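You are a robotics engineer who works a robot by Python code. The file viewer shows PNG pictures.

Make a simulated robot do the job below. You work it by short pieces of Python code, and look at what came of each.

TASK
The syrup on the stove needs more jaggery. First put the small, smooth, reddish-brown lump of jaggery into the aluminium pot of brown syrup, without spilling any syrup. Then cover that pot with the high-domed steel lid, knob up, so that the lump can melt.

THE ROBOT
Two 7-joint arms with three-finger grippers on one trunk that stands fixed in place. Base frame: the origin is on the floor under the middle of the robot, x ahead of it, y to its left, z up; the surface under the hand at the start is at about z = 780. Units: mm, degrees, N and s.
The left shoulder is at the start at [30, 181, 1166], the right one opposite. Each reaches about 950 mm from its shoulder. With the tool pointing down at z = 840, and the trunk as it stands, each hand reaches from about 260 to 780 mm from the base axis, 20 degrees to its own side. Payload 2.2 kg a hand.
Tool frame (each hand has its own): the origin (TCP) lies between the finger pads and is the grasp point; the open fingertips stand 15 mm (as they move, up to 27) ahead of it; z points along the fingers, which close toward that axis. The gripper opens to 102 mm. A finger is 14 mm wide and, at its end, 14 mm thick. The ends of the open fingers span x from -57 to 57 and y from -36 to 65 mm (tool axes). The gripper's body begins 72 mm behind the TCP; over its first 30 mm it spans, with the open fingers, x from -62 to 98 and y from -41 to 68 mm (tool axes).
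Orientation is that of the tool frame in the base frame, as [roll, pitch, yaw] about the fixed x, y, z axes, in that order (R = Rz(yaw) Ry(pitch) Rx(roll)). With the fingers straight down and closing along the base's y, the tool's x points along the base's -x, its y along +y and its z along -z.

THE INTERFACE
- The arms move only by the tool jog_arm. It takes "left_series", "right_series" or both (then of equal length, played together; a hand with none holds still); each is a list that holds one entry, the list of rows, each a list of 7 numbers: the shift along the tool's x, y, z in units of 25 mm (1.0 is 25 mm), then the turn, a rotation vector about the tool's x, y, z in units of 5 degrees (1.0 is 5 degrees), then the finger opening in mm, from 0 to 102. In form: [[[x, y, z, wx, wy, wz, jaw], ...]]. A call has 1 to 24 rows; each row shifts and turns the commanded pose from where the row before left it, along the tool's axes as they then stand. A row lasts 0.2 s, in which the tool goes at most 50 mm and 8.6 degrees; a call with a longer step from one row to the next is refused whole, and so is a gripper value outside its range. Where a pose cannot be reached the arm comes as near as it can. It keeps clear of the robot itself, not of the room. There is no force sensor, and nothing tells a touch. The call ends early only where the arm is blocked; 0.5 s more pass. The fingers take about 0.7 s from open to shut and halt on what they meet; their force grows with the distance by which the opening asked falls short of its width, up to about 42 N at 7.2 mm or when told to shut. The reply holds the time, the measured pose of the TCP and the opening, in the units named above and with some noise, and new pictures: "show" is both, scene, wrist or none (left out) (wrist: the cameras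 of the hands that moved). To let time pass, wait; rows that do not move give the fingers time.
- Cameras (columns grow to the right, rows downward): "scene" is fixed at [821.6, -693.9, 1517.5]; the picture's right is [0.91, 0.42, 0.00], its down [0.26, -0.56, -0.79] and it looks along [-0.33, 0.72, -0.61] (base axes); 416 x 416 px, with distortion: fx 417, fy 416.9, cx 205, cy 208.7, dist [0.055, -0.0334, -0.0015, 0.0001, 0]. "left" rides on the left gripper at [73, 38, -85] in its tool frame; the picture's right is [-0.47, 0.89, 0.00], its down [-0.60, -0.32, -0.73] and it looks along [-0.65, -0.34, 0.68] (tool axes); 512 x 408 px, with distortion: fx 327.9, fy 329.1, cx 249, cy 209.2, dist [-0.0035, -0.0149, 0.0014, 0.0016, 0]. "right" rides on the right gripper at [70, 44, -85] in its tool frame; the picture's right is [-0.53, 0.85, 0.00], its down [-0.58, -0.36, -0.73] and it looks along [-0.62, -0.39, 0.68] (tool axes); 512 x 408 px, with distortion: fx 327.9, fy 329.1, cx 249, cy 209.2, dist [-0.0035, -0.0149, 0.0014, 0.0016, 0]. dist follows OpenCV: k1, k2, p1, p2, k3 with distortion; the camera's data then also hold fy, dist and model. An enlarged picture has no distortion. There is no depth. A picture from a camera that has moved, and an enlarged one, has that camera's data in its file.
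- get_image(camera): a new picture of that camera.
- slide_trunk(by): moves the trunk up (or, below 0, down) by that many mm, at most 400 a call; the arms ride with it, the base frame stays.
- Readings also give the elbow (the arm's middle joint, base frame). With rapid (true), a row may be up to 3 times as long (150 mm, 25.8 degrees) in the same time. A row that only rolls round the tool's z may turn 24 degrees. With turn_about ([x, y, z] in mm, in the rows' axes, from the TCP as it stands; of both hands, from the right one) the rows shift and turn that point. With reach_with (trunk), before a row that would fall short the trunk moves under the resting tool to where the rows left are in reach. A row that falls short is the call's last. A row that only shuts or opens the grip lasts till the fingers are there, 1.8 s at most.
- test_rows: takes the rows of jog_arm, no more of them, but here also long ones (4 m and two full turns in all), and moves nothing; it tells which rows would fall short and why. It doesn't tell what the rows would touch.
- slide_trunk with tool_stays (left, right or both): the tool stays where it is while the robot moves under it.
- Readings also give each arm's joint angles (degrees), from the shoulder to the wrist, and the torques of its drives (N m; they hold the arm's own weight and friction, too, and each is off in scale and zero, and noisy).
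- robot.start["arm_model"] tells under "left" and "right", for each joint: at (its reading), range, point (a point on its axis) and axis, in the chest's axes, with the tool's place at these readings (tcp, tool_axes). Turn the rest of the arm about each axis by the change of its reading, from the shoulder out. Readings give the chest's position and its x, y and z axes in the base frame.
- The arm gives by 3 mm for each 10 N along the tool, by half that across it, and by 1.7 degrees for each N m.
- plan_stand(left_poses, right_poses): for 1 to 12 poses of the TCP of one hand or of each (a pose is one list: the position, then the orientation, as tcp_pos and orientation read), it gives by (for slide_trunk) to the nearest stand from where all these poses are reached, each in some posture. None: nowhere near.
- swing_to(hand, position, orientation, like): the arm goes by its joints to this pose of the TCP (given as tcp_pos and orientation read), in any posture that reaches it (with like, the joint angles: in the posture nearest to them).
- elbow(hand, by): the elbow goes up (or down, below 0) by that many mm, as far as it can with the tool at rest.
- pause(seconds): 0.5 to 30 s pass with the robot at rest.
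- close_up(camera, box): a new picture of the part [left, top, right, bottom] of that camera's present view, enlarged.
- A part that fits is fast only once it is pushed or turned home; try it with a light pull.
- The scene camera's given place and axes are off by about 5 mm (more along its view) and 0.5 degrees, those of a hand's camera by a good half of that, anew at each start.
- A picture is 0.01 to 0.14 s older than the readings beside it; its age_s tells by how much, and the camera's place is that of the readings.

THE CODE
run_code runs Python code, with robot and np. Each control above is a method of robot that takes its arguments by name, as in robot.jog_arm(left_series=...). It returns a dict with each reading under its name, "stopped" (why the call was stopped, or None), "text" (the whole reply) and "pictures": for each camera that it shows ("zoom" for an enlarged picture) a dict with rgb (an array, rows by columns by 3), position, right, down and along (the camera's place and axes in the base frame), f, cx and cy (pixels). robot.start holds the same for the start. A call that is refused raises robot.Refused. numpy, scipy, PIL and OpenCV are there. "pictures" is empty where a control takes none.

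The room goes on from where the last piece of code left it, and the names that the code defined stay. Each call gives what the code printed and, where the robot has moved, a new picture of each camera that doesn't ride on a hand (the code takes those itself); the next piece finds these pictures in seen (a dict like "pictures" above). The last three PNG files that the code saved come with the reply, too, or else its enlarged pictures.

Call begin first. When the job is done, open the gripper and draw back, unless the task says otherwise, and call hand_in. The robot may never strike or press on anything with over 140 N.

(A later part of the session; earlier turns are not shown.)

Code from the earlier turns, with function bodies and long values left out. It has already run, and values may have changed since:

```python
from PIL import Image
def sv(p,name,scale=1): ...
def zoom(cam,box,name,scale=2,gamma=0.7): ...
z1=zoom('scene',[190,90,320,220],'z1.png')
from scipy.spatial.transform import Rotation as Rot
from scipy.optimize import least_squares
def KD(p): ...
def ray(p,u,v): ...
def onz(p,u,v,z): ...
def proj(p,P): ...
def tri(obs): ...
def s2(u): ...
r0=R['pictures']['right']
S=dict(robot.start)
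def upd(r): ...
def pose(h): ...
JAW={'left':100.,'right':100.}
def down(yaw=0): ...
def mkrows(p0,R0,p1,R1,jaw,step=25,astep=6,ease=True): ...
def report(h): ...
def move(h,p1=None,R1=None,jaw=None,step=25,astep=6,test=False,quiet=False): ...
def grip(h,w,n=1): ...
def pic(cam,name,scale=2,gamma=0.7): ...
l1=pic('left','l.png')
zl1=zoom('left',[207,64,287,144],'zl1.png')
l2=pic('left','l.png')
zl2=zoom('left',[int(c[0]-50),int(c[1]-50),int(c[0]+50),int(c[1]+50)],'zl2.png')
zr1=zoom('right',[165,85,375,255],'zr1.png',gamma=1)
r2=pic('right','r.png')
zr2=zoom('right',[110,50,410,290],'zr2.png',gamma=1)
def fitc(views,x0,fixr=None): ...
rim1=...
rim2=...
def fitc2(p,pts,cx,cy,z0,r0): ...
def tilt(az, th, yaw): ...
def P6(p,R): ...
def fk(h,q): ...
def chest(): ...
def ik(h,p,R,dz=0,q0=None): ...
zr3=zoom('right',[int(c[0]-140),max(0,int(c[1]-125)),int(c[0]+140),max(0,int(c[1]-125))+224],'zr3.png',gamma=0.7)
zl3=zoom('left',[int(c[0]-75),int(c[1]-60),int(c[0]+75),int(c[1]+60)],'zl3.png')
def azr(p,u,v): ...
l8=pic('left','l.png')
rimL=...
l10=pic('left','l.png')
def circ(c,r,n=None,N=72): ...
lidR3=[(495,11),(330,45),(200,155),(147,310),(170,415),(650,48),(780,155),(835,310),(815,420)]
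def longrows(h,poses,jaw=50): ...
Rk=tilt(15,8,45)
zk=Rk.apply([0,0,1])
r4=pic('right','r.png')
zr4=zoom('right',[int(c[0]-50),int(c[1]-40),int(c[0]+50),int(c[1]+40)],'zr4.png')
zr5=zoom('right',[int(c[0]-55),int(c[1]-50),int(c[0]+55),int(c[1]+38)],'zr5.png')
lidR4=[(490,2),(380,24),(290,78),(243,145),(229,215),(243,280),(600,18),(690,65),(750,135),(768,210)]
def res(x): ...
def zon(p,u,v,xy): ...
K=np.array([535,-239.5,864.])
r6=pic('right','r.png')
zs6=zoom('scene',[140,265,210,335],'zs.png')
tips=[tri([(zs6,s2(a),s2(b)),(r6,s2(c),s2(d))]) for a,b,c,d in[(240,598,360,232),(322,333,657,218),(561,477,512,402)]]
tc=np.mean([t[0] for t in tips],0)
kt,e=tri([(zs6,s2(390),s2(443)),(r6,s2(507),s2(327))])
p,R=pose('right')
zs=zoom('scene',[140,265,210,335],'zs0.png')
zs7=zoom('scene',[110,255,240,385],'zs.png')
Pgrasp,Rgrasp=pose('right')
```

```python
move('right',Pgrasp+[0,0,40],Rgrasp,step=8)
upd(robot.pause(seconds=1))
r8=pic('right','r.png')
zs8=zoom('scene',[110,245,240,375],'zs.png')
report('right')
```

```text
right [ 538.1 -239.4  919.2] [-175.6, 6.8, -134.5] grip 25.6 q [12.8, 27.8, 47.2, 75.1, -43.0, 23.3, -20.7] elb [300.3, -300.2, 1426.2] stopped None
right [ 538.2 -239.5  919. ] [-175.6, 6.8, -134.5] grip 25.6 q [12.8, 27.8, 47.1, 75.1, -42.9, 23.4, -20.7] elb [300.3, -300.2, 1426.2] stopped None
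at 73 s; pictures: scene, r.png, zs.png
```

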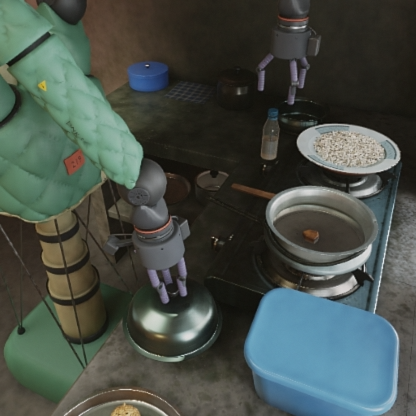

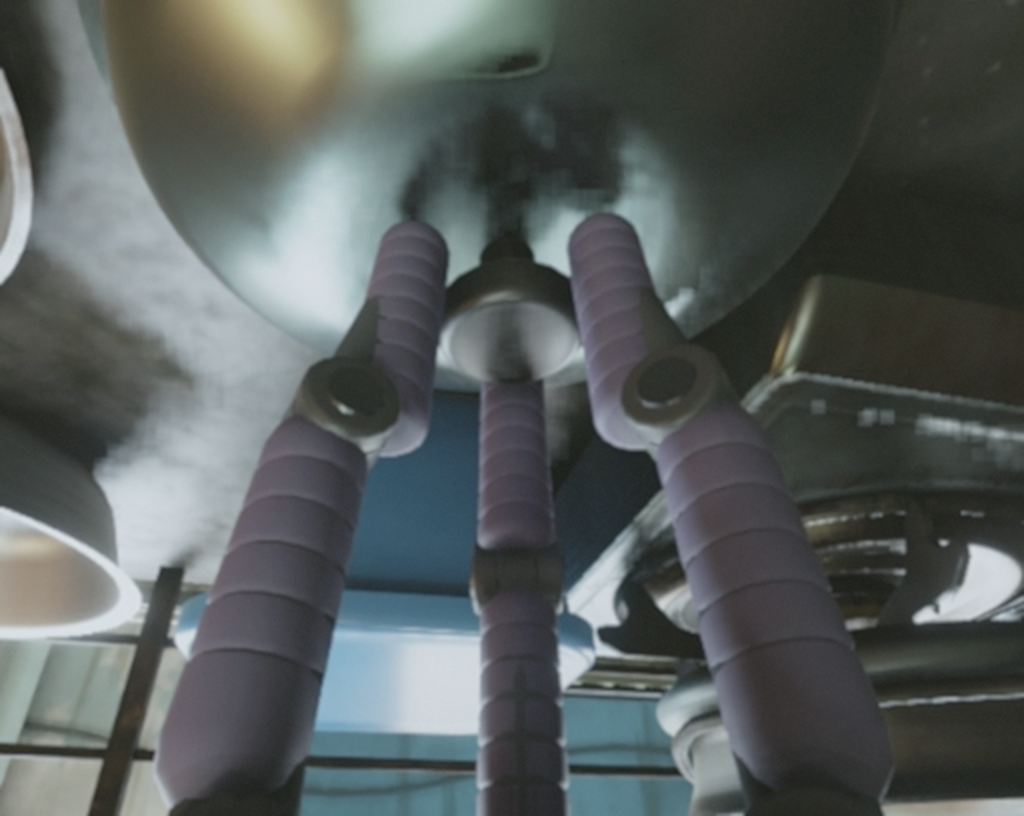

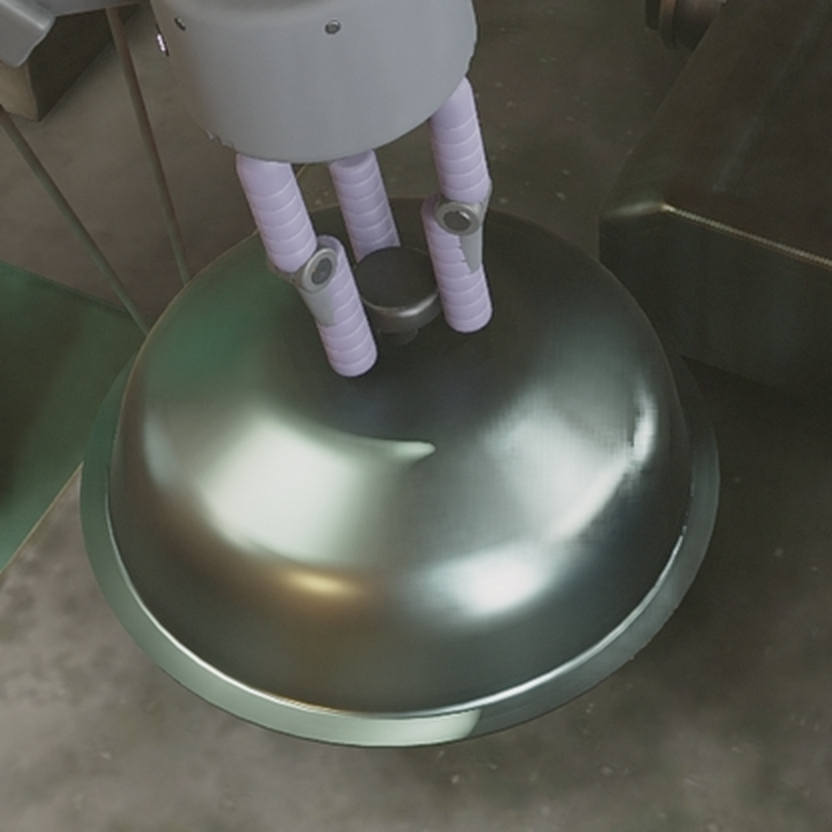

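```python
from scipy.ndimage import map_coordinates, gaussian_filter
from PIL import ImageDraw
def edgepts(p,P,rng=3.0,sig=0.8,minc=4):
    img=np.asarray(p['rgb']).astype(float); img=(img/255)**0.7*255; img=np.stack([gaussian_filter(img[...,k],sig) for k in range(3)],-1)
    uv=proj(p,P); t=np.gradient(uv,axis=0); t/=np.linalg.norm(t,axis=1)[:,None]; n=np.c_[t[:,1],-t[:,0]]
    s=np.arange(-rng,rng+.01,0.25); out=[]
    for a,b in zip(uv,n):
        q=a+s[:,None]*b
        if q.min()<1 or q[:,0].max()>img.shape[1]-2 or q[:,1].max()>img.shape[0]-2: continue
        v=np.stack([map_coordinates(img[...,k],[q[:,1],q[:,0]],order=3,prefilter=False) for k in range(3)],-1)
        g=np.linalg.norm(np.gradient(v,axis=0),axis=1)*4; i=g.argmax()
        if 0<i<len(s)-1 and g[i]>minc: out.append(q[i])
    return np.array(out)
def arc(c,r,n,a0,a1,N=60):
    n=np.array(n,float)/np.linalg.norm(n); a=np.cross([0,1,0],n);a/=np.linalg.norm(a);b=np.cross(n,a);t=np.radians(np.linspace(a0,a1,N))
    return np.array(c)+r*(np.outer(np.cos(t),a)+np.outer(np.sin(t),b))
def cres(p,pts,c,r,n):
    uv=proj(p,circ(c,r,n,N=360)); d=np.linalg.norm(pts[:,None]-uv[None],axis=2); i=d.argmin(1)
    t=uv[(i+1)%360]-uv[i-1]; t/=np.linalg.norm(t,axis=1)[:,None]; e=pts-uv[i]
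    return e[:,0]*t[:,1]-e[:,1]*t[:,0]
def overlay(p,name,curves=(),pts=(),scale=2,gamma=0.7):
    im=Image.fromarray(((np.asarray(p['rgb'])/255.)**gamma*255).astype(np.uint8)); im=im.resize((im.width*scale,im.height*scale),Image.LANCZOS); d=ImageDraw.Draw(im)
    for P,col in curves:
        for u,v in proj(p,P): u=(u+.5)*scale-.5;v=(v+.5)*scale-.5; d.ellipse([u-1,v-1,u+1,v+1],fill=col)
    for u,v in pts: u=(u+.5)*scale-.5;v=(v+.5)*scale-.5; d.point([u,v],fill='yellow')
    im.save(name)
m7=s2(np.array([(106,510),(410,759),(722,490),(160,660),(270,733),(600,700),(690,600),(130,415)],float))
m8=s2(np.array([(80,500),(390,746),(718,480),(130,640),(250,718),(580,696),(690,590),(105,400)],float))
f=least_squares(lambda x:cres(zs7,m7,[x[0],x[1],781],x[2],[0,0,1]),[540,-238,101]); 
e7=edgepts(zs7,arc([f.x[0],f.x[1],781],f.x[2],[0,0,1],185,400),rng=2.5)
f=least_squares(lambda x:cres(zs7,e7,[x[0],x[1],781],x[2],[0,0,1]),f.x,loss='soft_l1',f_scale=.3); print(f.x,np.median(np.abs(f.fun)),len(e7))
c7=np.array([f.x[0],f.x[1],781]); rl=f.x[2]; H=82.
piv=c7+[0,0,H]+(pose('right')[0]-Pgrasp)
def nv(x): n=np.array([x[0],x[1],1.]); return n/np.linalg.norm(n)
g=least_squares(lambda x:cres(zs8,m8,piv-H*nv(x),rl,nv(x)),[0,0])
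e8=edgepts(zs8,arc(piv-H*nv(g.x),rl,nv(g.x),185,400),rng=2.5)
g=least_squares(lambda x:cres(zs8,e8,piv-H*nv(x),rl,nv(x)),g.x,loss='soft_l1',f_scale=.3); print(np.degrees(g.x),np.median(np.abs(g.fun)))
g2=least_squares(lambda x:cres(zs8,e8,piv+[0,0,x[2]]-H*nv(x),rl,nv(x)),[*g.x,0],loss='soft_l1',f_scale=.3); print(np.degrees(g2.x[:2]),g2.x[2],np.median(np.abs(g2.fun)))
overlay(zs8,'o.png',[(circ(piv-H*nv(g.x),rl,nv(g.x)),'red')],e8)
```

```text
[ 537.1 -230.   100.9] 0.16266368937915046 53
[1.6 2.1] 0.37769786910167835
[1.4 2.5] 0.567865857577771 0.2874221962203043
at 73 s; pictures: o.png
```

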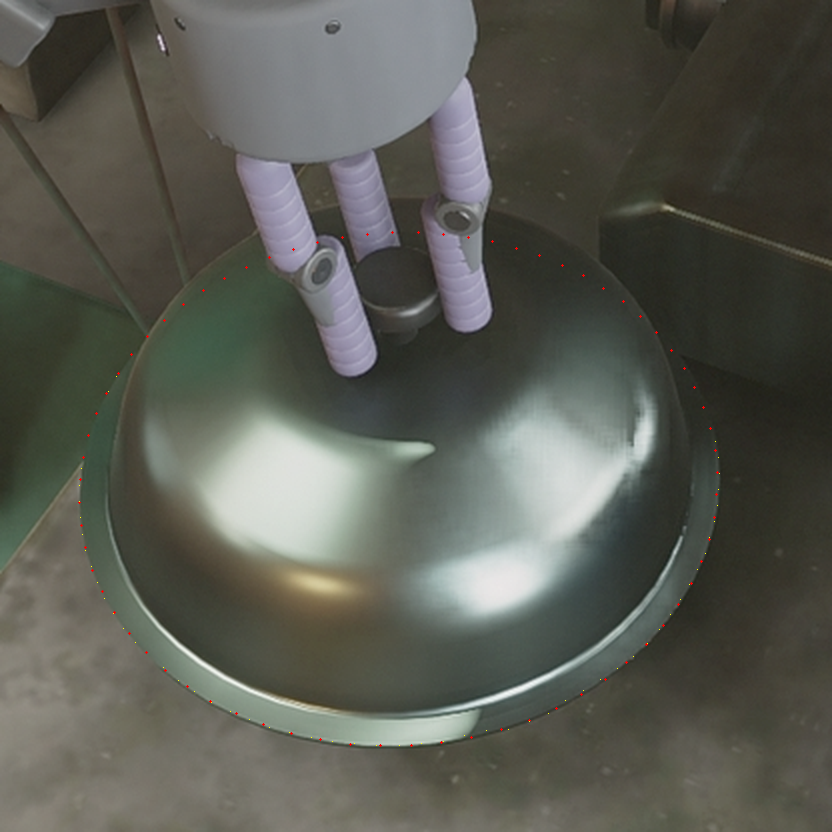

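```python
zp_s=zoom('scene',[255,160,385,290],'a.png')
zp_l=zoom('left',[150,185,350,345],'b.png')
l12=robot.get_image(camera='left')['pictures']['left']
# first guesses per view, then automatic edges
views={}
def refine(p,c,r,a0=0,a1=357,rng=4,free=True):
    x=np.array([c[0],c[1],r]); z=c[2]
    for rg in (rng,2):
        e=edgepts(p,arc([x[0],x[1],z],x[2],[0,0,1],a0,a1,N=120),rng=rg,minc=6)
        f=least_squares(lambda x:cres(p,e,[x[0],x[1],z],x[2],[0,0,1]),x,loss='cauchy',f_scale=.4); x=f.x
    e=e[np.abs(f.fun)<0.8]; return x,e
mS=s2(np.array([(72,470),(100,385),(200,318),(330,293),(500,315),(650,375),(750,465),(788,565),(745,660),(620,722),(480,734),(300,700),(160,620),(90,535)],float))
f=least_squares(lambda x:cres(zp_s,mS,[x[0],x[1],976],x[2],[0,0,1]),[755,17,112]);print(f.x,np.std(f.fun))
print(zp_s['cx'],zp_s['cy'],zs['cx'])
```

```text
[768.6 -45.6 103.7] 2.800877166765783
-157.8 155.7 386.1
at 73 s; pictures: a.png, b.png
```

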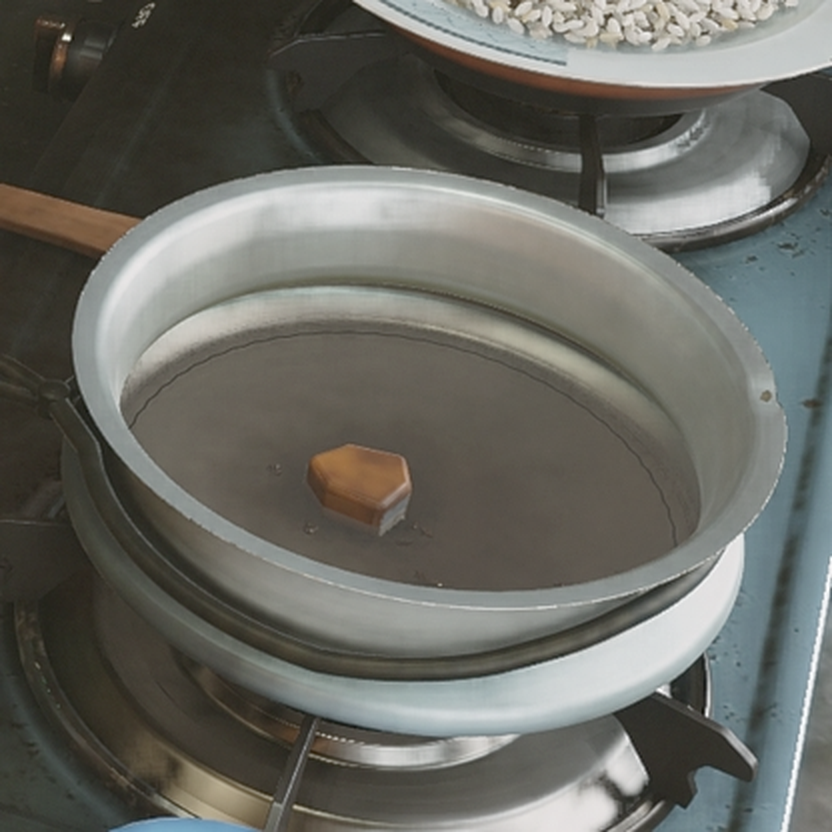

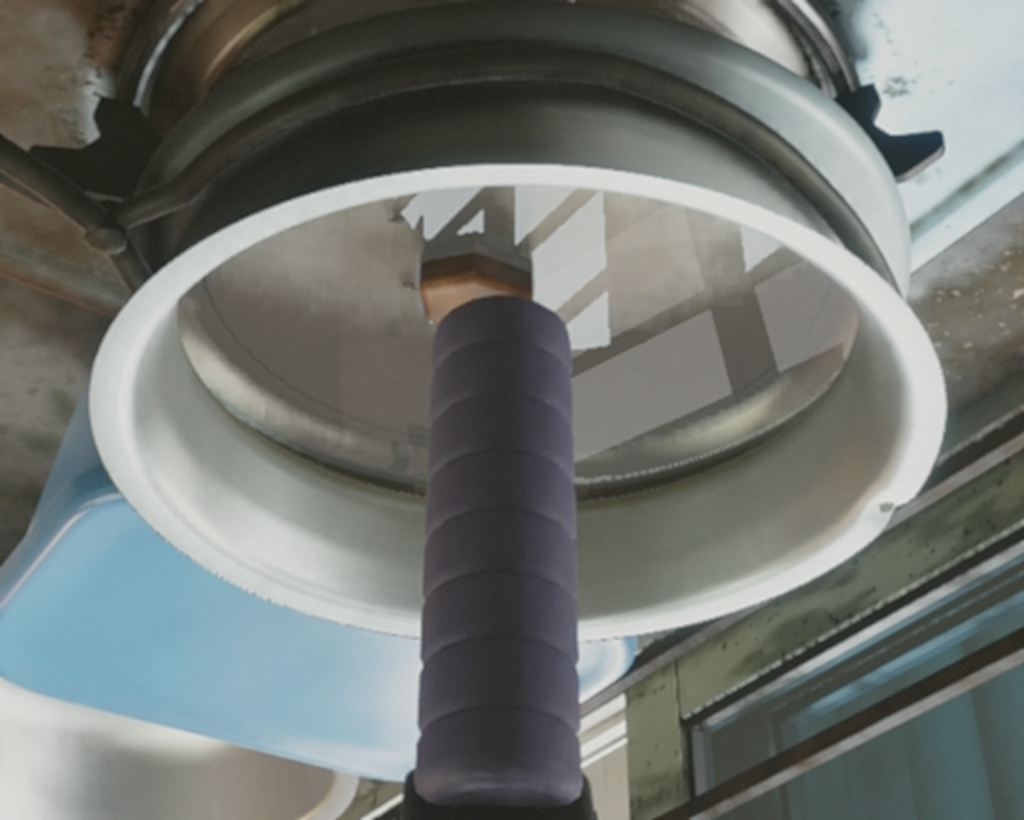

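```python
mS=s2(np.array([(72,342),(100,258),(200,191),(350,165),(500,187),(650,245),(750,338),(788,437),(745,532),(620,594),(480,607),(300,574),(160,494),(90,408)],float))
mL=s2(np.array([(89,405),(130,298),(250,217),(510,164),(760,206),(900,295),(946,400),(915,500),(760,602),(620,638),(390,632),(220,575),(120,490)],float))
def autoedges(p,m,x0,z):
    # free conic through manual points, then snap to edges
    f=least_squares(lambda x:cres(p,m,[x[0],x[1],z],x[2],[x[3],x[4],1]),[*x0,0,0]); x=f.x
    for rg in (2.5,1.5):
        e=edgepts(p,circ([x[0],x[1],z],x[2],[x[3],x[4],1],N=120),rng=rg,minc=8)
        f=least_squares(lambda x:cres(p,e,[x[0],x[1],z],x[2],[x[3],x[4],1]),x,loss='cauchy',f_scale=.3); x=f.x
    print(x[:3],np.degrees(x[3:]),len(e),round(np.median(np.abs(f.fun)),2)); return e[np.abs(f.fun)<0.6]
potv=[]
for cam,p,m in(('s',zp_s,mS),('l',zp_l,mL),('r',zr1,s2(np.array(rim1,float))),('r',zr2,s2(np.array(rim2,float))),('l',l8,s2(np.array(rimL,float)))):
    potv.append((cam,p,autoedges(p,m,[751,7,109],974)))
lidv=[('r',zr3,s2(np.array(lidR3,float))),('r',r4,s2(np.array(lidR4,float))),('s',zs7,e7)]
def corr(p,d):
    M=np.array([p['right'],p['down'],p['along']]).T
    U,_,Vt=np.linalg.svd(M); M=U@Vt
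    M2=M@Rot.from_rotvec(np.radians(d[3:])).as_matrix(); q=dict(p)
    q['position']=np.array(p['position'])+M@d[:3]; q['right'],q['down'],q['along']=M2.T; return q
R6=Rot.from_euler('xyz',[-176.1,7.0,-135.1],degrees=True); P6_=np.array([533.6,-241.,885.1])
def tipP(P,R,w,a,zz): return P+R.apply([(w/2+7)*np.cos(np.radians(a)),(w/2+7)*np.sin(np.radians(a)),zz])
ptsobs={'notch':[('r',zr1,524,757),('s',zp_s,767,396),('l',zp_l,887,508),('l',l10,662,545)],
 'knob':[('r',zr5,522,545),('r',zr3,490,572),('r',zr4,508,597),('r',r6,507,327),('s',zs6,390,443),('r',r0,428,95)],
 'sp1':[('l',zl2,821,341),('l',zl3,685,595),('l',zl1,808,372)],
 'sp2':[('l',zl2,876,223),('l',zl3,836,587),('l',zl1,855,253)],
 'rivet':[('r',zr1,541,37),('s',zp_s,51,393),('l',zp_l,105,237),('r',r2,518,72)],
 'corner':[('s',z1,322,457),('l',l2,356,298),('l',l1,397,196)]}
P0={k:tri([(p,s2(u),s2(v)) for c,p,u,v in o])[0] for k,o in ptsobs.items()}
def unpack(x): return {'s':x[0:6],'l':x[6:12],'r':x[12:18]},x[18:24],x[24:28],x[28:30],x[30:].reshape(-1,3)
def scl(p): return p['f']/np.linalg.norm(np.array(p['position'])-[700,0,950])
def resall(x):
    D,pot,lid,fw,PP=unpack(x); out=[D['s']/[5,5,8,.5,.5,.5],D['l']/[3,3,3,.3,.3,.3],D['r']/[3,3,3,.3,.3,.3],[(lid[2]-781)/1.5,(fw[0]-1)/1.5,(fw[1]-24.5)/1.0],pot[4:]/0.02]
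    for c,p,e in potv:
        s=p['f']/np.linalg.norm(np.array(p['position'])-pot[:3]); out.append(cres(corr(p,D[c]),e,pot[:3],pot[3],[pot[4],pot[5],1])/s/0.5*np.sqrt(6/len(e)))
    for c,p,e in lidv:
        s=p['f']/np.linalg.norm(np.array(p['position'])-lid[:3]); out.append(cres(corr(p,D[c]),e,lid[:3],lid[3],[0,0,1])/s/0.6*np.sqrt(5/len(e)))
    for (k,o),X in zip(ptsobs.items(),PP):
        for c,p,u,v in o:
            s=p['f']/np.linalg.norm(np.array(p['position'])-X); out.append((proj(corr(p,D[c]),X)[0]-[s2(u),s2(v)])/s/(1.5 if k=='corner' else 0.8))
        if k=='knob': out.append((X[:2]-lid[:2])/0.7)
        if k in('sp1','sp2'): out.append([(X[2]-780)/1.5])
    for a,(u,v,u2,v2) in zip((330,90,210),[(240,598,360,232),(322,333,657,218),(561,477,512,402)]):
        X=tipP(P6_,R6,47.4+fw[0],a,fw[1])
        out.append((proj(corr(zs6,D['s']),X)[0]-[s2(u),s2(v)])/3.05/1.0); out.append((proj(corr(r6,D['r']),X)[0]-[s2(u2),s2(v2)])/2.6/1.0)
    return np.concatenate([np.ravel(o) for o in out])
x0=np.r_[np.zeros(18),751,7,974,109,0,0,539,-238,781,101,1,24.5,np.ravel(list(P0.values()))]
B=least_squares(resall,x0,x_scale='jac'); D,pot,lid,fw,PP=unpack(B.x)
np.set_printoptions(precision=2)
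print(D,'\npot',pot[:4],np.degrees(pot[4:]),'lid',lid,fw,dict(zip(ptsobs,PP)),B.cost)
cov=np.linalg.inv(B.jac.T@B.jac); print(np.sqrt(np.diag(cov))[18:28])
```

```text
[754.8  18.5 112.6] [ 0.  -0.6] 107 0.12
[757.1   9.3 110.3] [-0.3  0.1] 110 0.22
[748.6   6.2 109.5] [ 0.2 -0. ] 99 0.08
[751.5   5.9 109.5] [ 0.2 -0. ] 102 0.21
[755.1   7.9 109.6] [-0.3 -0.3] 56 0.25
{'s': array([-0.7 ,  0.45,  0.53, -0.47,  0.02,  0.3 ]), 'l': array([-1.86,  1.05, -0.43,  0.01, -0.07, -0.13]), 'r': array([-1.33,  0.22,  0.33, -0.64, -0.21,  0.22])} 
pot [757.17   5.29 973.1  111.28] [-0.19 -0.05] lid [ 540.68 -240.52  783.76   99.74] [ 2.49 25.39] {'notch': array([859.96,  36.84, 971.84]), 'knob': array([ 540.4 , -240.38,  867.86]), 'sp1': array([425.65, 519.46, 780.32]), 'sp2': array([412.29, 522.9 , 780.22]), 'rivet': array([643.66, -16.8 , 939.73]), 'corner': array([427.8 , 435.64, 778.92])} 31.77453307735526
[0.61 0.43 0.87 0.22 0.   0.   0.49 0.48 0.81 0.3 ]
at 73 s; pictures: none, as the robot has not moved
```

```python
np.set_printoptions(precision=1)
print('box',[onz(seen['scene'],u,v,915) for u,v in((270,290),(246,355))])
n_l=nv([np.radians(1.5),np.radians(2.3)])
def leveler(n): 
    ax=np.cross(n,[0,0,1.]); s=np.linalg.norm(ax); return Rot.from_rotvec(ax/s*np.arcsin(s))
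p,R=pose('right')
Kt=Rgrasp.inv().apply(np.array([540.5,-240.4,863.5])-Pgrasp); print('knob in tool',Kt)
Rl=leveler(n_l)*R
H=863.5-783.8
def tcp_for(c,R): return np.array(c)+[0,0,H]-R.apply(Kt)
move('right',[525,-240,1000],Rl,step=15)
move('right',[525,-235,1125],Rl,step=20)
zs9=zoom('scene',[95,140,255,300],'zs.png')
r9=pic('right','r.png')
move('right',tcp_for([757,5.3,1020],Rl),Rl,step=18,test=True)
```

```text
box [array([ 710.5, -162.8,  915. ]), array([ 717.2, -310.6,  915. ])]
knob in tool [ 0.2 -1.3 16. ]
right [ 522.7 -240.1  999. ] [-176.4, 9.5, -134.6] grip 25.6 q [11.1, 17.1, 42.8, 86.1, -33.1, 25.2, -28.7] elb [261.4, -308.6, 1490.5] stopped None
right [ 526.8 -235.6 1126.3] [-176.4, 9.4, -134.6] grip 25.6 q [5.1, 7.4, 34.8, 90.6, -24.0, 38.7, -34.1] elb [206.5, -297.0, 1556.5] stopped None
every row is in reach
at 77 s; pictures: scene, zs.png, r.png
```

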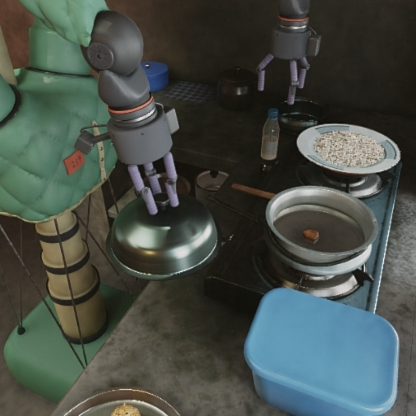

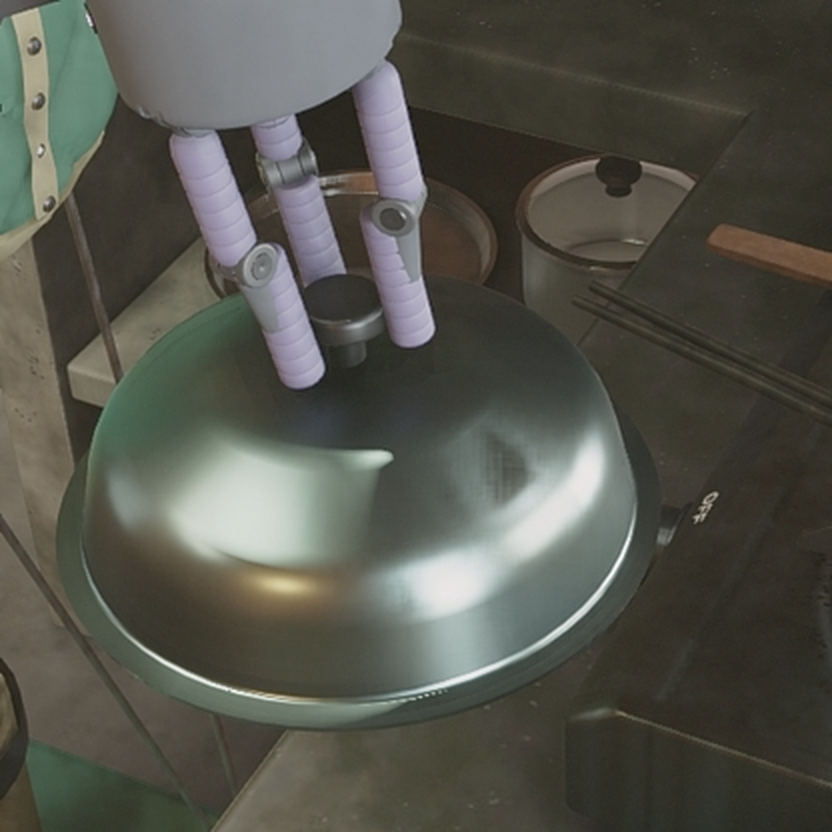

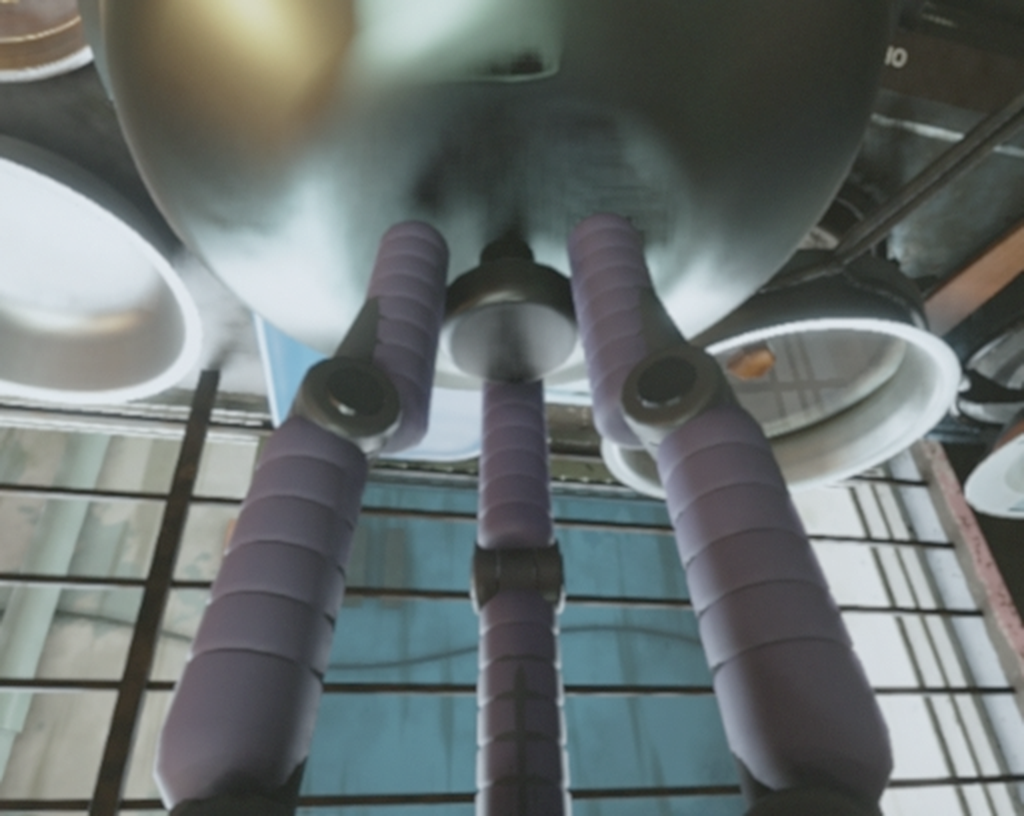

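```python
move('right',tcp_for([730,-15,1022],Rl),Rl,step=20)
move('right',tcp_for([757,5.3,1005],Rl),Rl,step=10)
upd(robot.pause(seconds=0.5))
def look():
    a=zoom('scene',[255,140,395,280],'a.png'); b=zoom('left',[140,185,360,361],'b.png'); return corr(a,D['s']),corr(b,D['l'])
a,b=look()
p,R=pose('right'); cl=p+R.apply(Kt)-[0,0,H]; print(cl)
overlay(a,'a.png',[(circ(cl,lid[3]),'red'),(circ(pot[:3],pot[3]),'cyan')])
overlay(b,'b.png',[(circ(cl,lid[3]),'red'),(circ(pot[:3],pot[3]),'cyan')])
```

```text
right [ 726.6  -14.2 1118.8] [-175.9, 9.7, -134.6] grip 25.6 q [-14.1, 55.9, 16.7, 43.1, -20.7, 59.9, -23.0] elb [362.9, -146.0, 1429.2] stopped None
right [ 754.4    5.2 1099.6] [-175.9, 9.7, -134.6] grip 25.6 q [-14.5, 68.3, 9.8, 32.2, -19.8, 65.1, -24.7] elb [380.2, -119.0, 1378.7] stopped None
[ 757.4    3.7 1004.8]
at 84 s; pictures: scene, a.png, b.png
```

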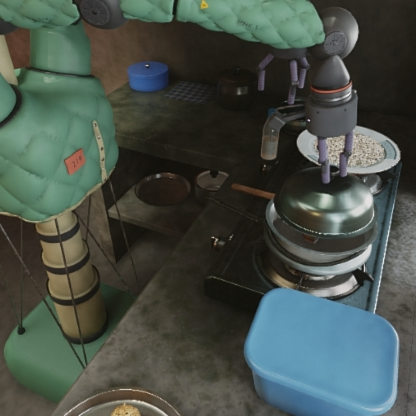

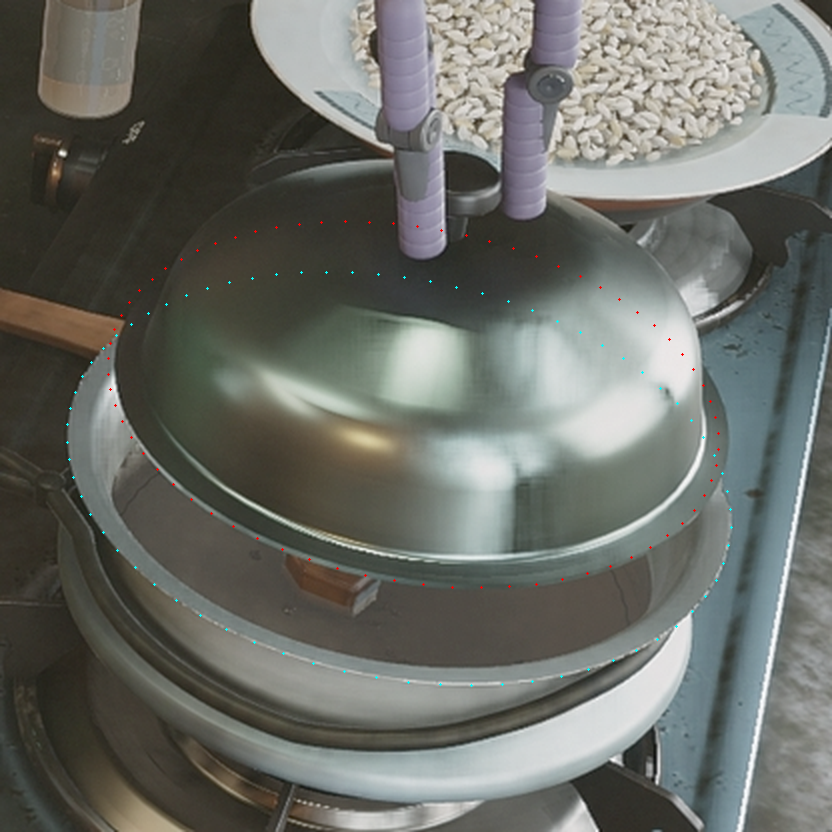

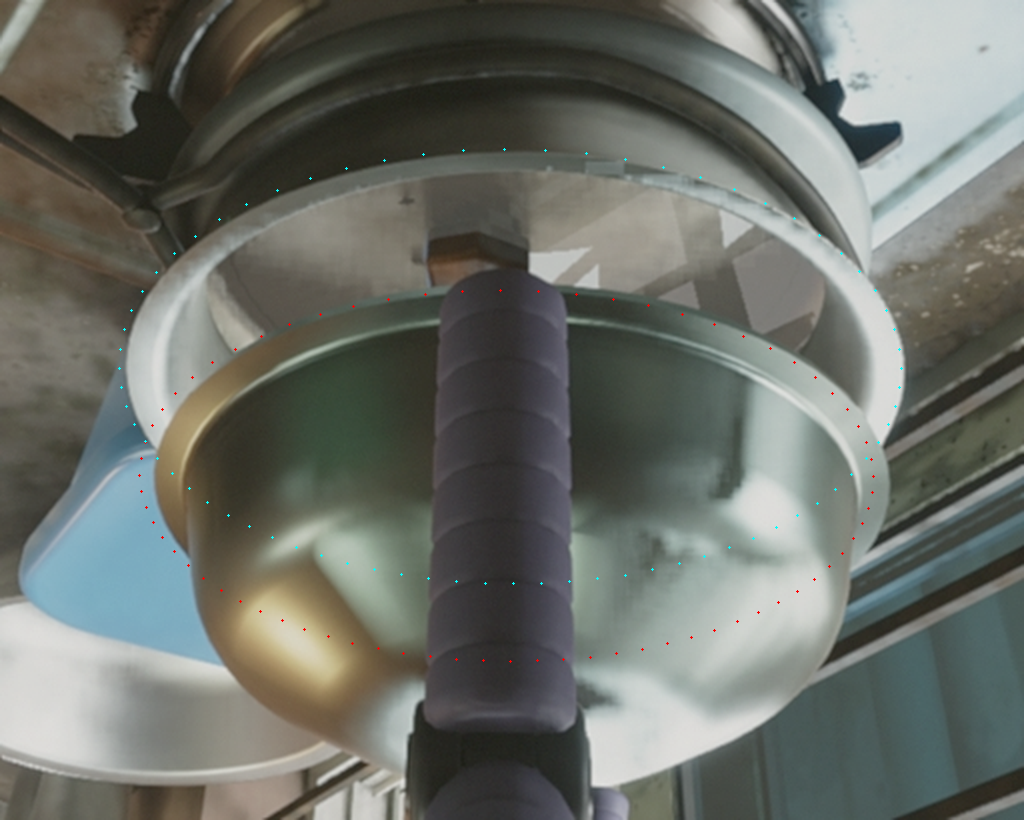

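```python
def lidfit(a,b,lidA,lidB,potA,potB,c0):
    def res(x):
        A=corr(a,np.r_[0,0,0,x[5],x[6],0]);Bc=corr(b,np.r_[0,0,0,x[7],x[8],0]); n=[x[3],x[4],1]
        return np.r_[cres(A,lidA,x[:3],lid[3]+x[9],n),cres(Bc,lidB,x[:3],lid[3]+x[9],n),cres(A,potA,pot[:3],pot[3],[0,0,1]),cres(Bc,potB,pot[:3],pot[3],[0,0,1]),x[5:9]*2,x[9]]
    f=least_squares(res,np.r_[c0,np.zeros(7)],loss='soft_l1',f_scale=.4,x_scale='jac'); x=f.x
    A=corr(a,np.r_[0,0,0,x[5],x[6],0]);Bc=corr(b,np.r_[0,0,0,x[7],x[8],0])
    return x,A,Bc,np.median(np.abs(f.fun))
M=lambda l:s2(np.array(l,float))
lidA=M([(114,365),(140,447),(230,521),(350,570),(480,589),(620,566),(700,514),(729,440),(712,378),(135,303)])
lidB=M([(154,470),(170,420),(240,352),(340,309),(430,288),(600,289),(720,320),(820,376),(889,485),(878,535),(172,533)])
potA=M([(67,440),(95,362),(85,505),(180,600),(330,668),(470,686),(600,668),(700,605),(732,525)])
potB=M([(126,370),(160,272),(270,200),(500,152),(700,180),(850,258),(905,370),(893,425),(140,425)])
x,A,Bc,e=lidfit(a,b,lidA,lidB,potA,potB,cl); print(x[:3],np.degrees(x[3:5]),x[5:],e)
def autofit(a,b,x,A,Bc,rng=2):
    n=[x[3],x[4],1]
    la=edgepts(A,arc(x[:3],lid[3]+x[9],n,175,375),rng=rng,minc=6); lb=edgepts(Bc,arc(x[:3],lid[3]+x[9],n,25,225),rng=rng,minc=6)
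    pa=edgepts(A,arc(pot[:3],pot[3],[0,0,1],170,370),rng=rng,minc=6); pb=edgepts(Bc,arc(pot[:3],pot[3],[0,0,1],30,220),rng=rng,minc=6)
    x,A,Bc,e=lidfit(a,b,la,lb,pa,pb,x[:3]); print('lid ctr',x[:3],'tilt',np.degrees(x[3:5]),x[5:],round(e,2),len(la),len(lb),len(pa),len(pb))
    n=[x[3],x[4],1]
    overlay(A,'a.png',[(circ(x[:3],lid[3]+x[9],n),'red'),(circ(pot[:3],pot[3]),'cyan')])
    overlay(Bc,'b.png',[(circ(x[:3],lid[3]+x[9],n),'red'),(circ(pot[:3],pot[3]),'cyan')])
    return x,A,Bc
x,A,Bc=autofit(a,b,x,A,Bc)
```

```text
[ 759.8    4.3 1004.6] [-1.2  0.6] [ 0.  -0.   0.1 -0.2  0.5] 0.4261621474475804
lid ctr [ 759.6    4.8 1005.1] tilt [-0.9  0.5] [ 0.  -0.   0.1 -0.2  0.3] 0.22 55 45 46 53
at 84 s; pictures: a.png, b.png
```

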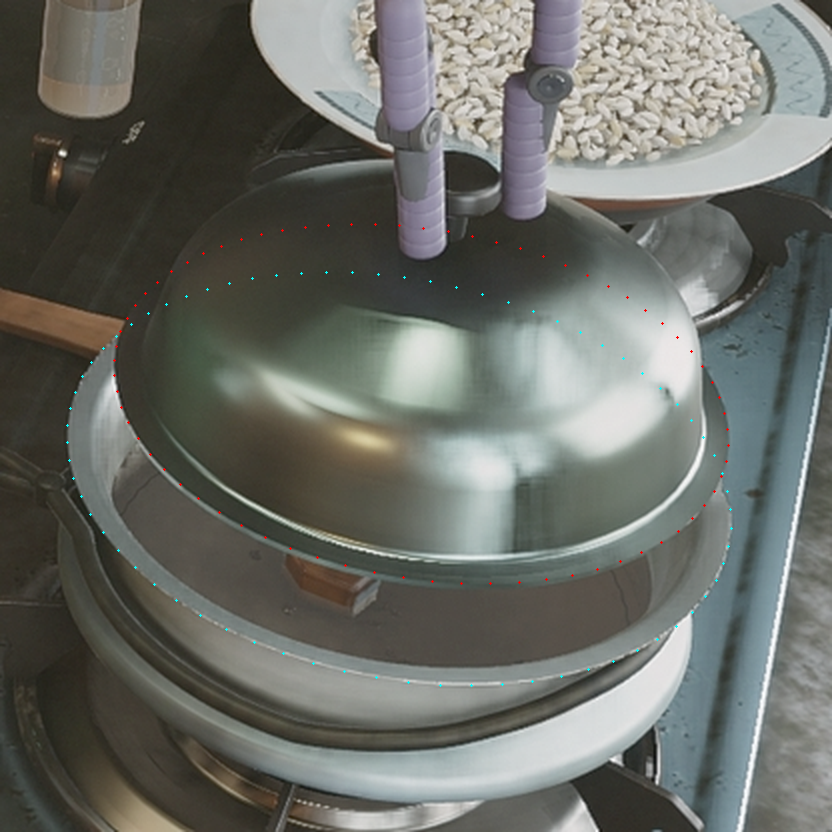

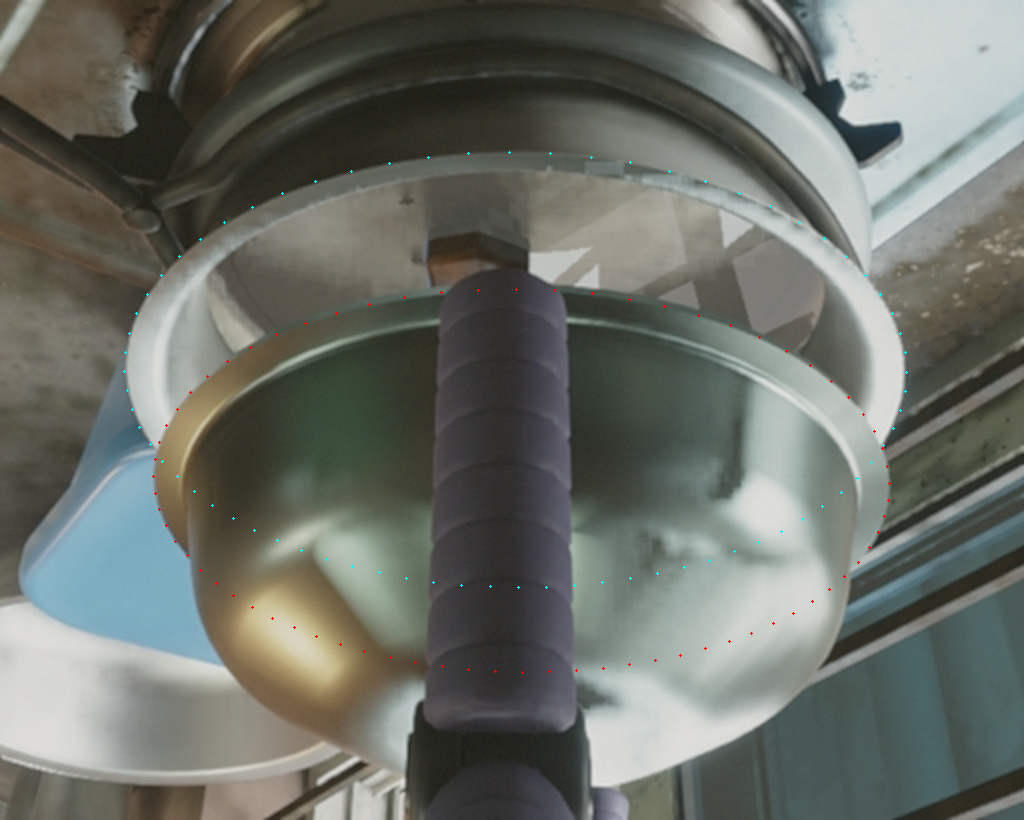

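```python
def lidmove(x,ctgt,level=True,step=6):
    p,R=pose('right'); Q=leveler(nv(x[3:5])) if level else Rot.identity()
    p1=np.array(ctgt)+Q.apply(p-x[:3]); move('right',p1,Q*R,step=step)
    y=x.copy(); y[:3]=ctgt
    if level: y[3:5]=0
    return y
def look2(x):
    a,b=look(); A=corr(a,np.r_[0,0,0,x[5],x[6],0]);Bc=corr(b,np.r_[0,0,0,x[7],x[8],0])
    x,A,Bc=autofit(a,b,x,A,Bc,rng=4); return autofit(a,b,x,A,Bc,rng=1.5)
x=lidmove(x,[pot[0],pot[1],983])
upd(robot.pause(seconds=0.5))
x,A,Bc=look2(x)
```

```text
right [ 752.1    3.  1076.2] [-177.2, 9.3, -134.8] grip 25.6 q [-13.6, 70.2, 9.7, 31.6, -18.9, 64.4, -25.4] elb [385.0, -122.3, 1363.9] stopped None
lid ctr [756.1   5.6 982.5] tilt [ 0.4 -0.3] [-0.  -0.   0.1 -0.2  0.4] 0.26 58 54 58 59
lid ctr [756.    5.6 982.7] tilt [ 0.4 -0.2] [ 0.  -0.   0.1 -0.2  0.3] 0.17 58 50 46 51
at 86 s; pictures: scene, a.png, b.png
```

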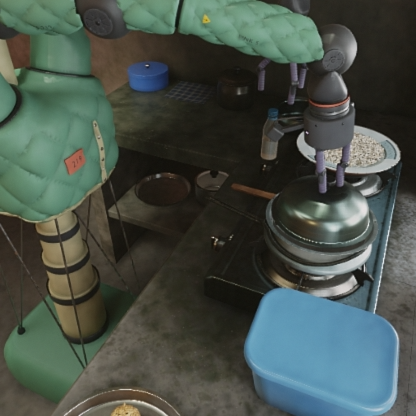

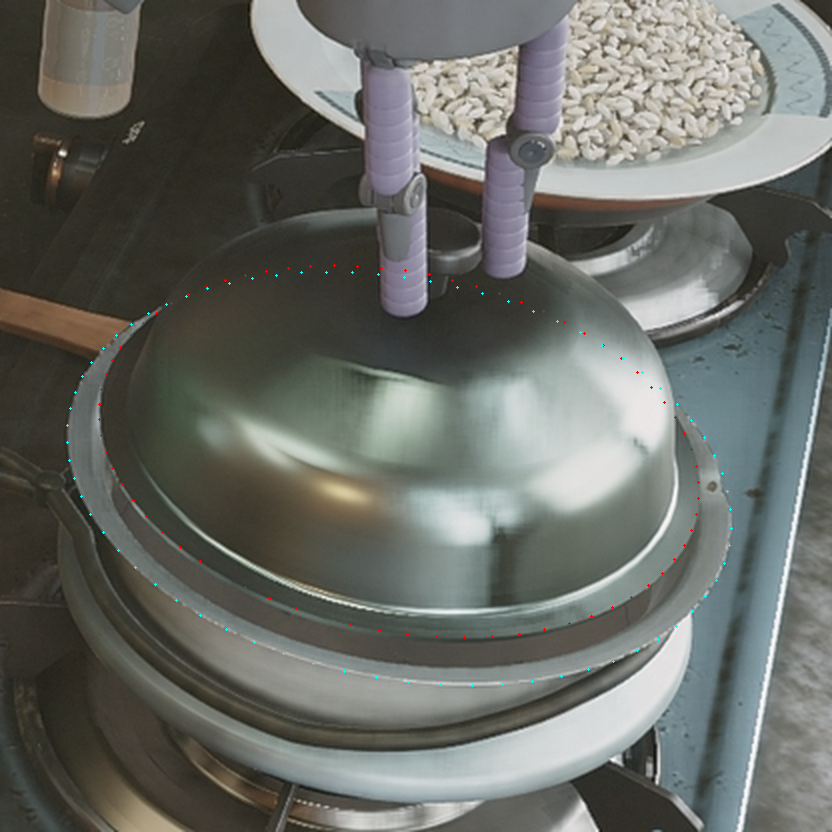

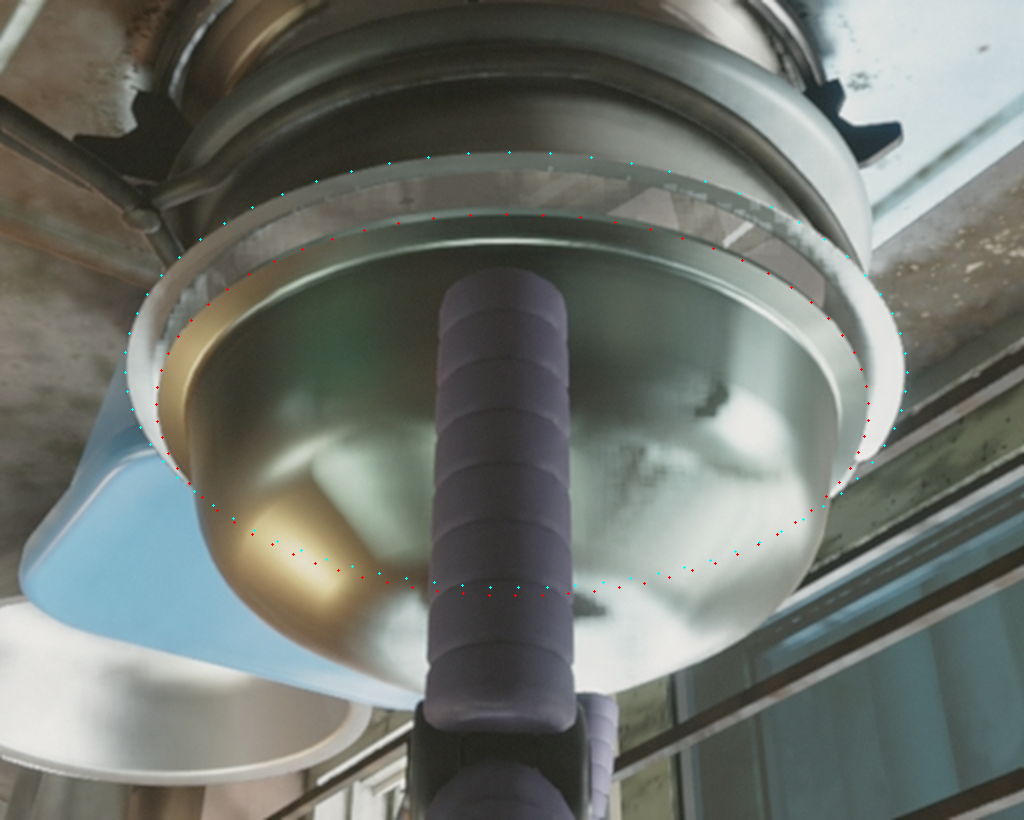

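```python
print(S['right_joint torques'])
x=lidmove(x,[pot[0],pot[1],974.5],level=False,step=4)
upd(robot.pause(seconds=0.5))
x,A,Bc=look2(x); print(S['right_tcp_pos'],S['right_joint torques'])
```

```text
[-6.95, -26.98, -12.62, -6.33, 0.12, -0.52, 0.01]
right [ 753.5    4.7 1069.5] [-177.2, 9.3, -134.8] grip 25.6 q [-13.4, 71.2, 9.5, 31.1, -18.9, 64.1, -25.5] elb [391.9, -117.8, 1361.3] stopped None
lid ctr [757.3   5.7 974.4] tilt [-0.   0.2] [-0.  -0.   0.1 -0.2  0.4] 0.47 49 58 58 58
lid ctr [757.3   5.6 974.1] tilt [-0.   0.5] [ 0.  -0.   0.1 -0.2  0.3] 0.27 52 43 49 56
[753.5, 4.8, 1069.2] [-7.15, -26.91, -12.78, -6.21, 0.07, -0.51, -0.01]
at 88 s; pictures: scene, a.png, b.png
```

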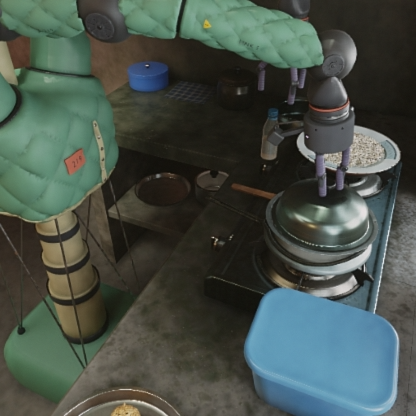

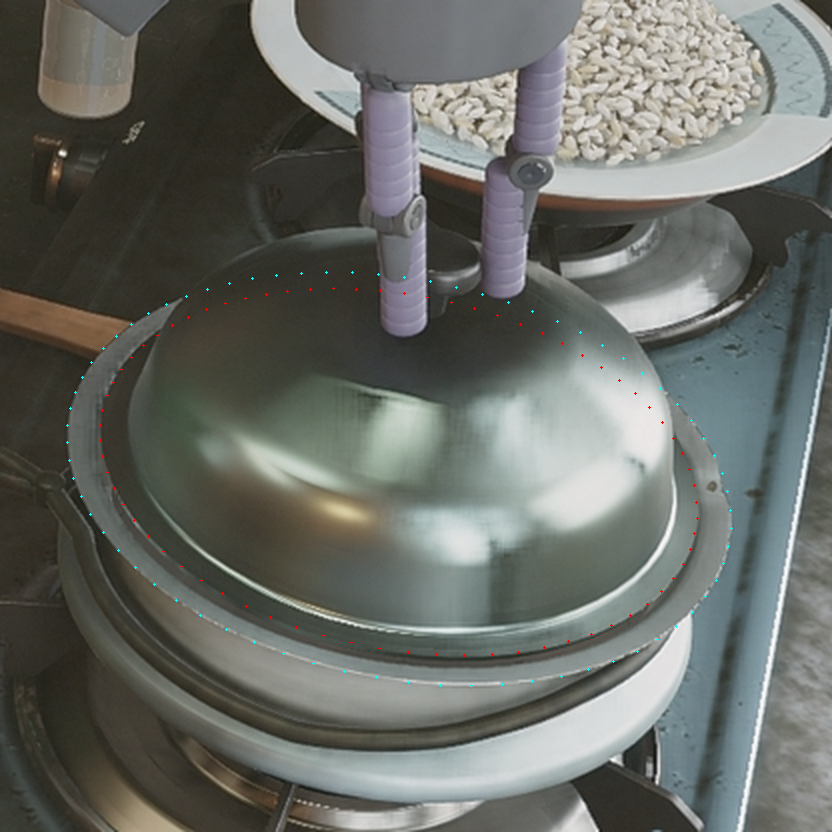

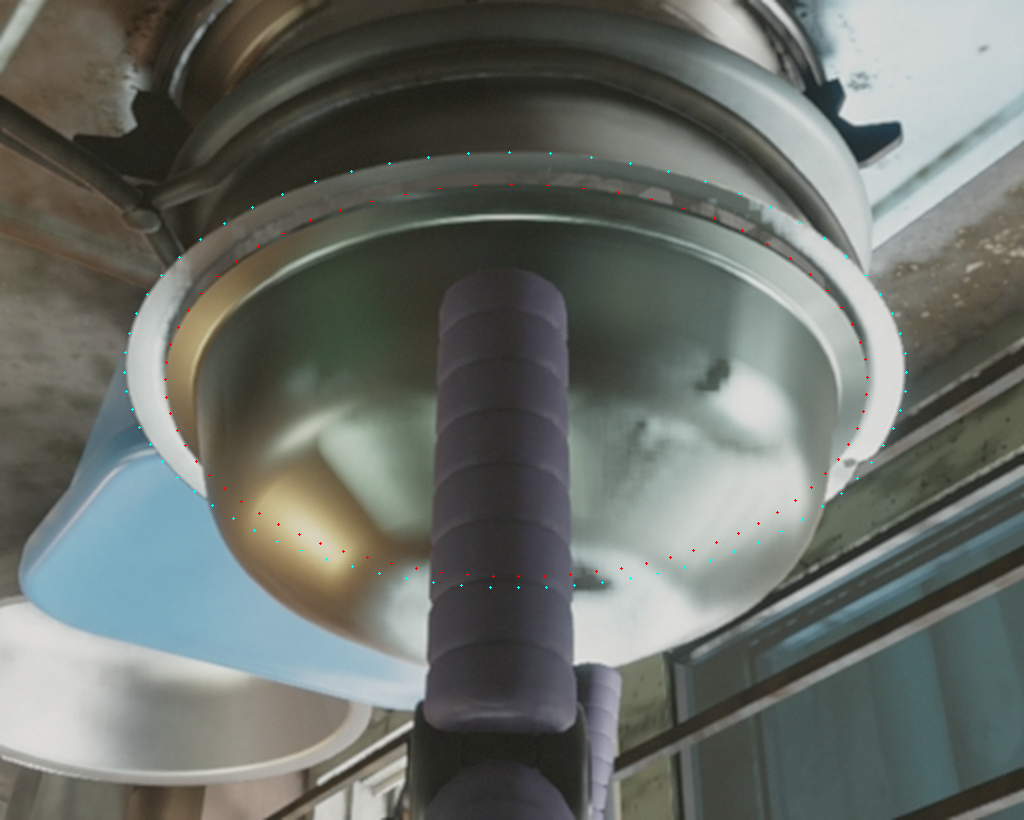

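```python
t0=S['right_joint torques'][1]
for i in range(6):
    p,R=pose('right'); move('right',p+[0,0,-1.5],R,quiet=True); upd(robot.pause(seconds=0.5))
    print(S['right_tcp_pos'],S['right_orientation'],S['right_joint torques'])
    if S['right_joint torques'][1]-t0>2.0: break
x[2]=974.2+S['right_tcp_pos'][2]-1069.3
x,A,Bc=look2(x)
```

```text
[752.7, 4.8, 1068.5] [-177.2, 9.3, -134.8] [-6.59, -26.07, -12.76, -6.66, -0.3, -0.85, -0.08]
[752.5, 4.8, 1068.3] [-177.2, 9.3, -134.8] [-5.43, -24.99, -12.37, -6.63, -0.57, -1.27, -0.08]
[752.3, 5.0, 1068.0] [-177.0, 9.4, -134.8] [-6.04, -24.68, -11.77, -6.26, -0.36, -1.32, -0.07]
lid ctr [756.8   6.6 973.5] tilt [ 0.1 -0.3] [-0.  -0.   0.1 -0.2  0.6] 0.4 43 57 58 57
lid ctr [756.7   6.4 973.7] tilt [ 0.2 -0.3] [ 0.  -0.   0.1 -0.2  0.4] 0.2 50 40 49 54
at 91 s; pictures: scene, a.png, b.png
```

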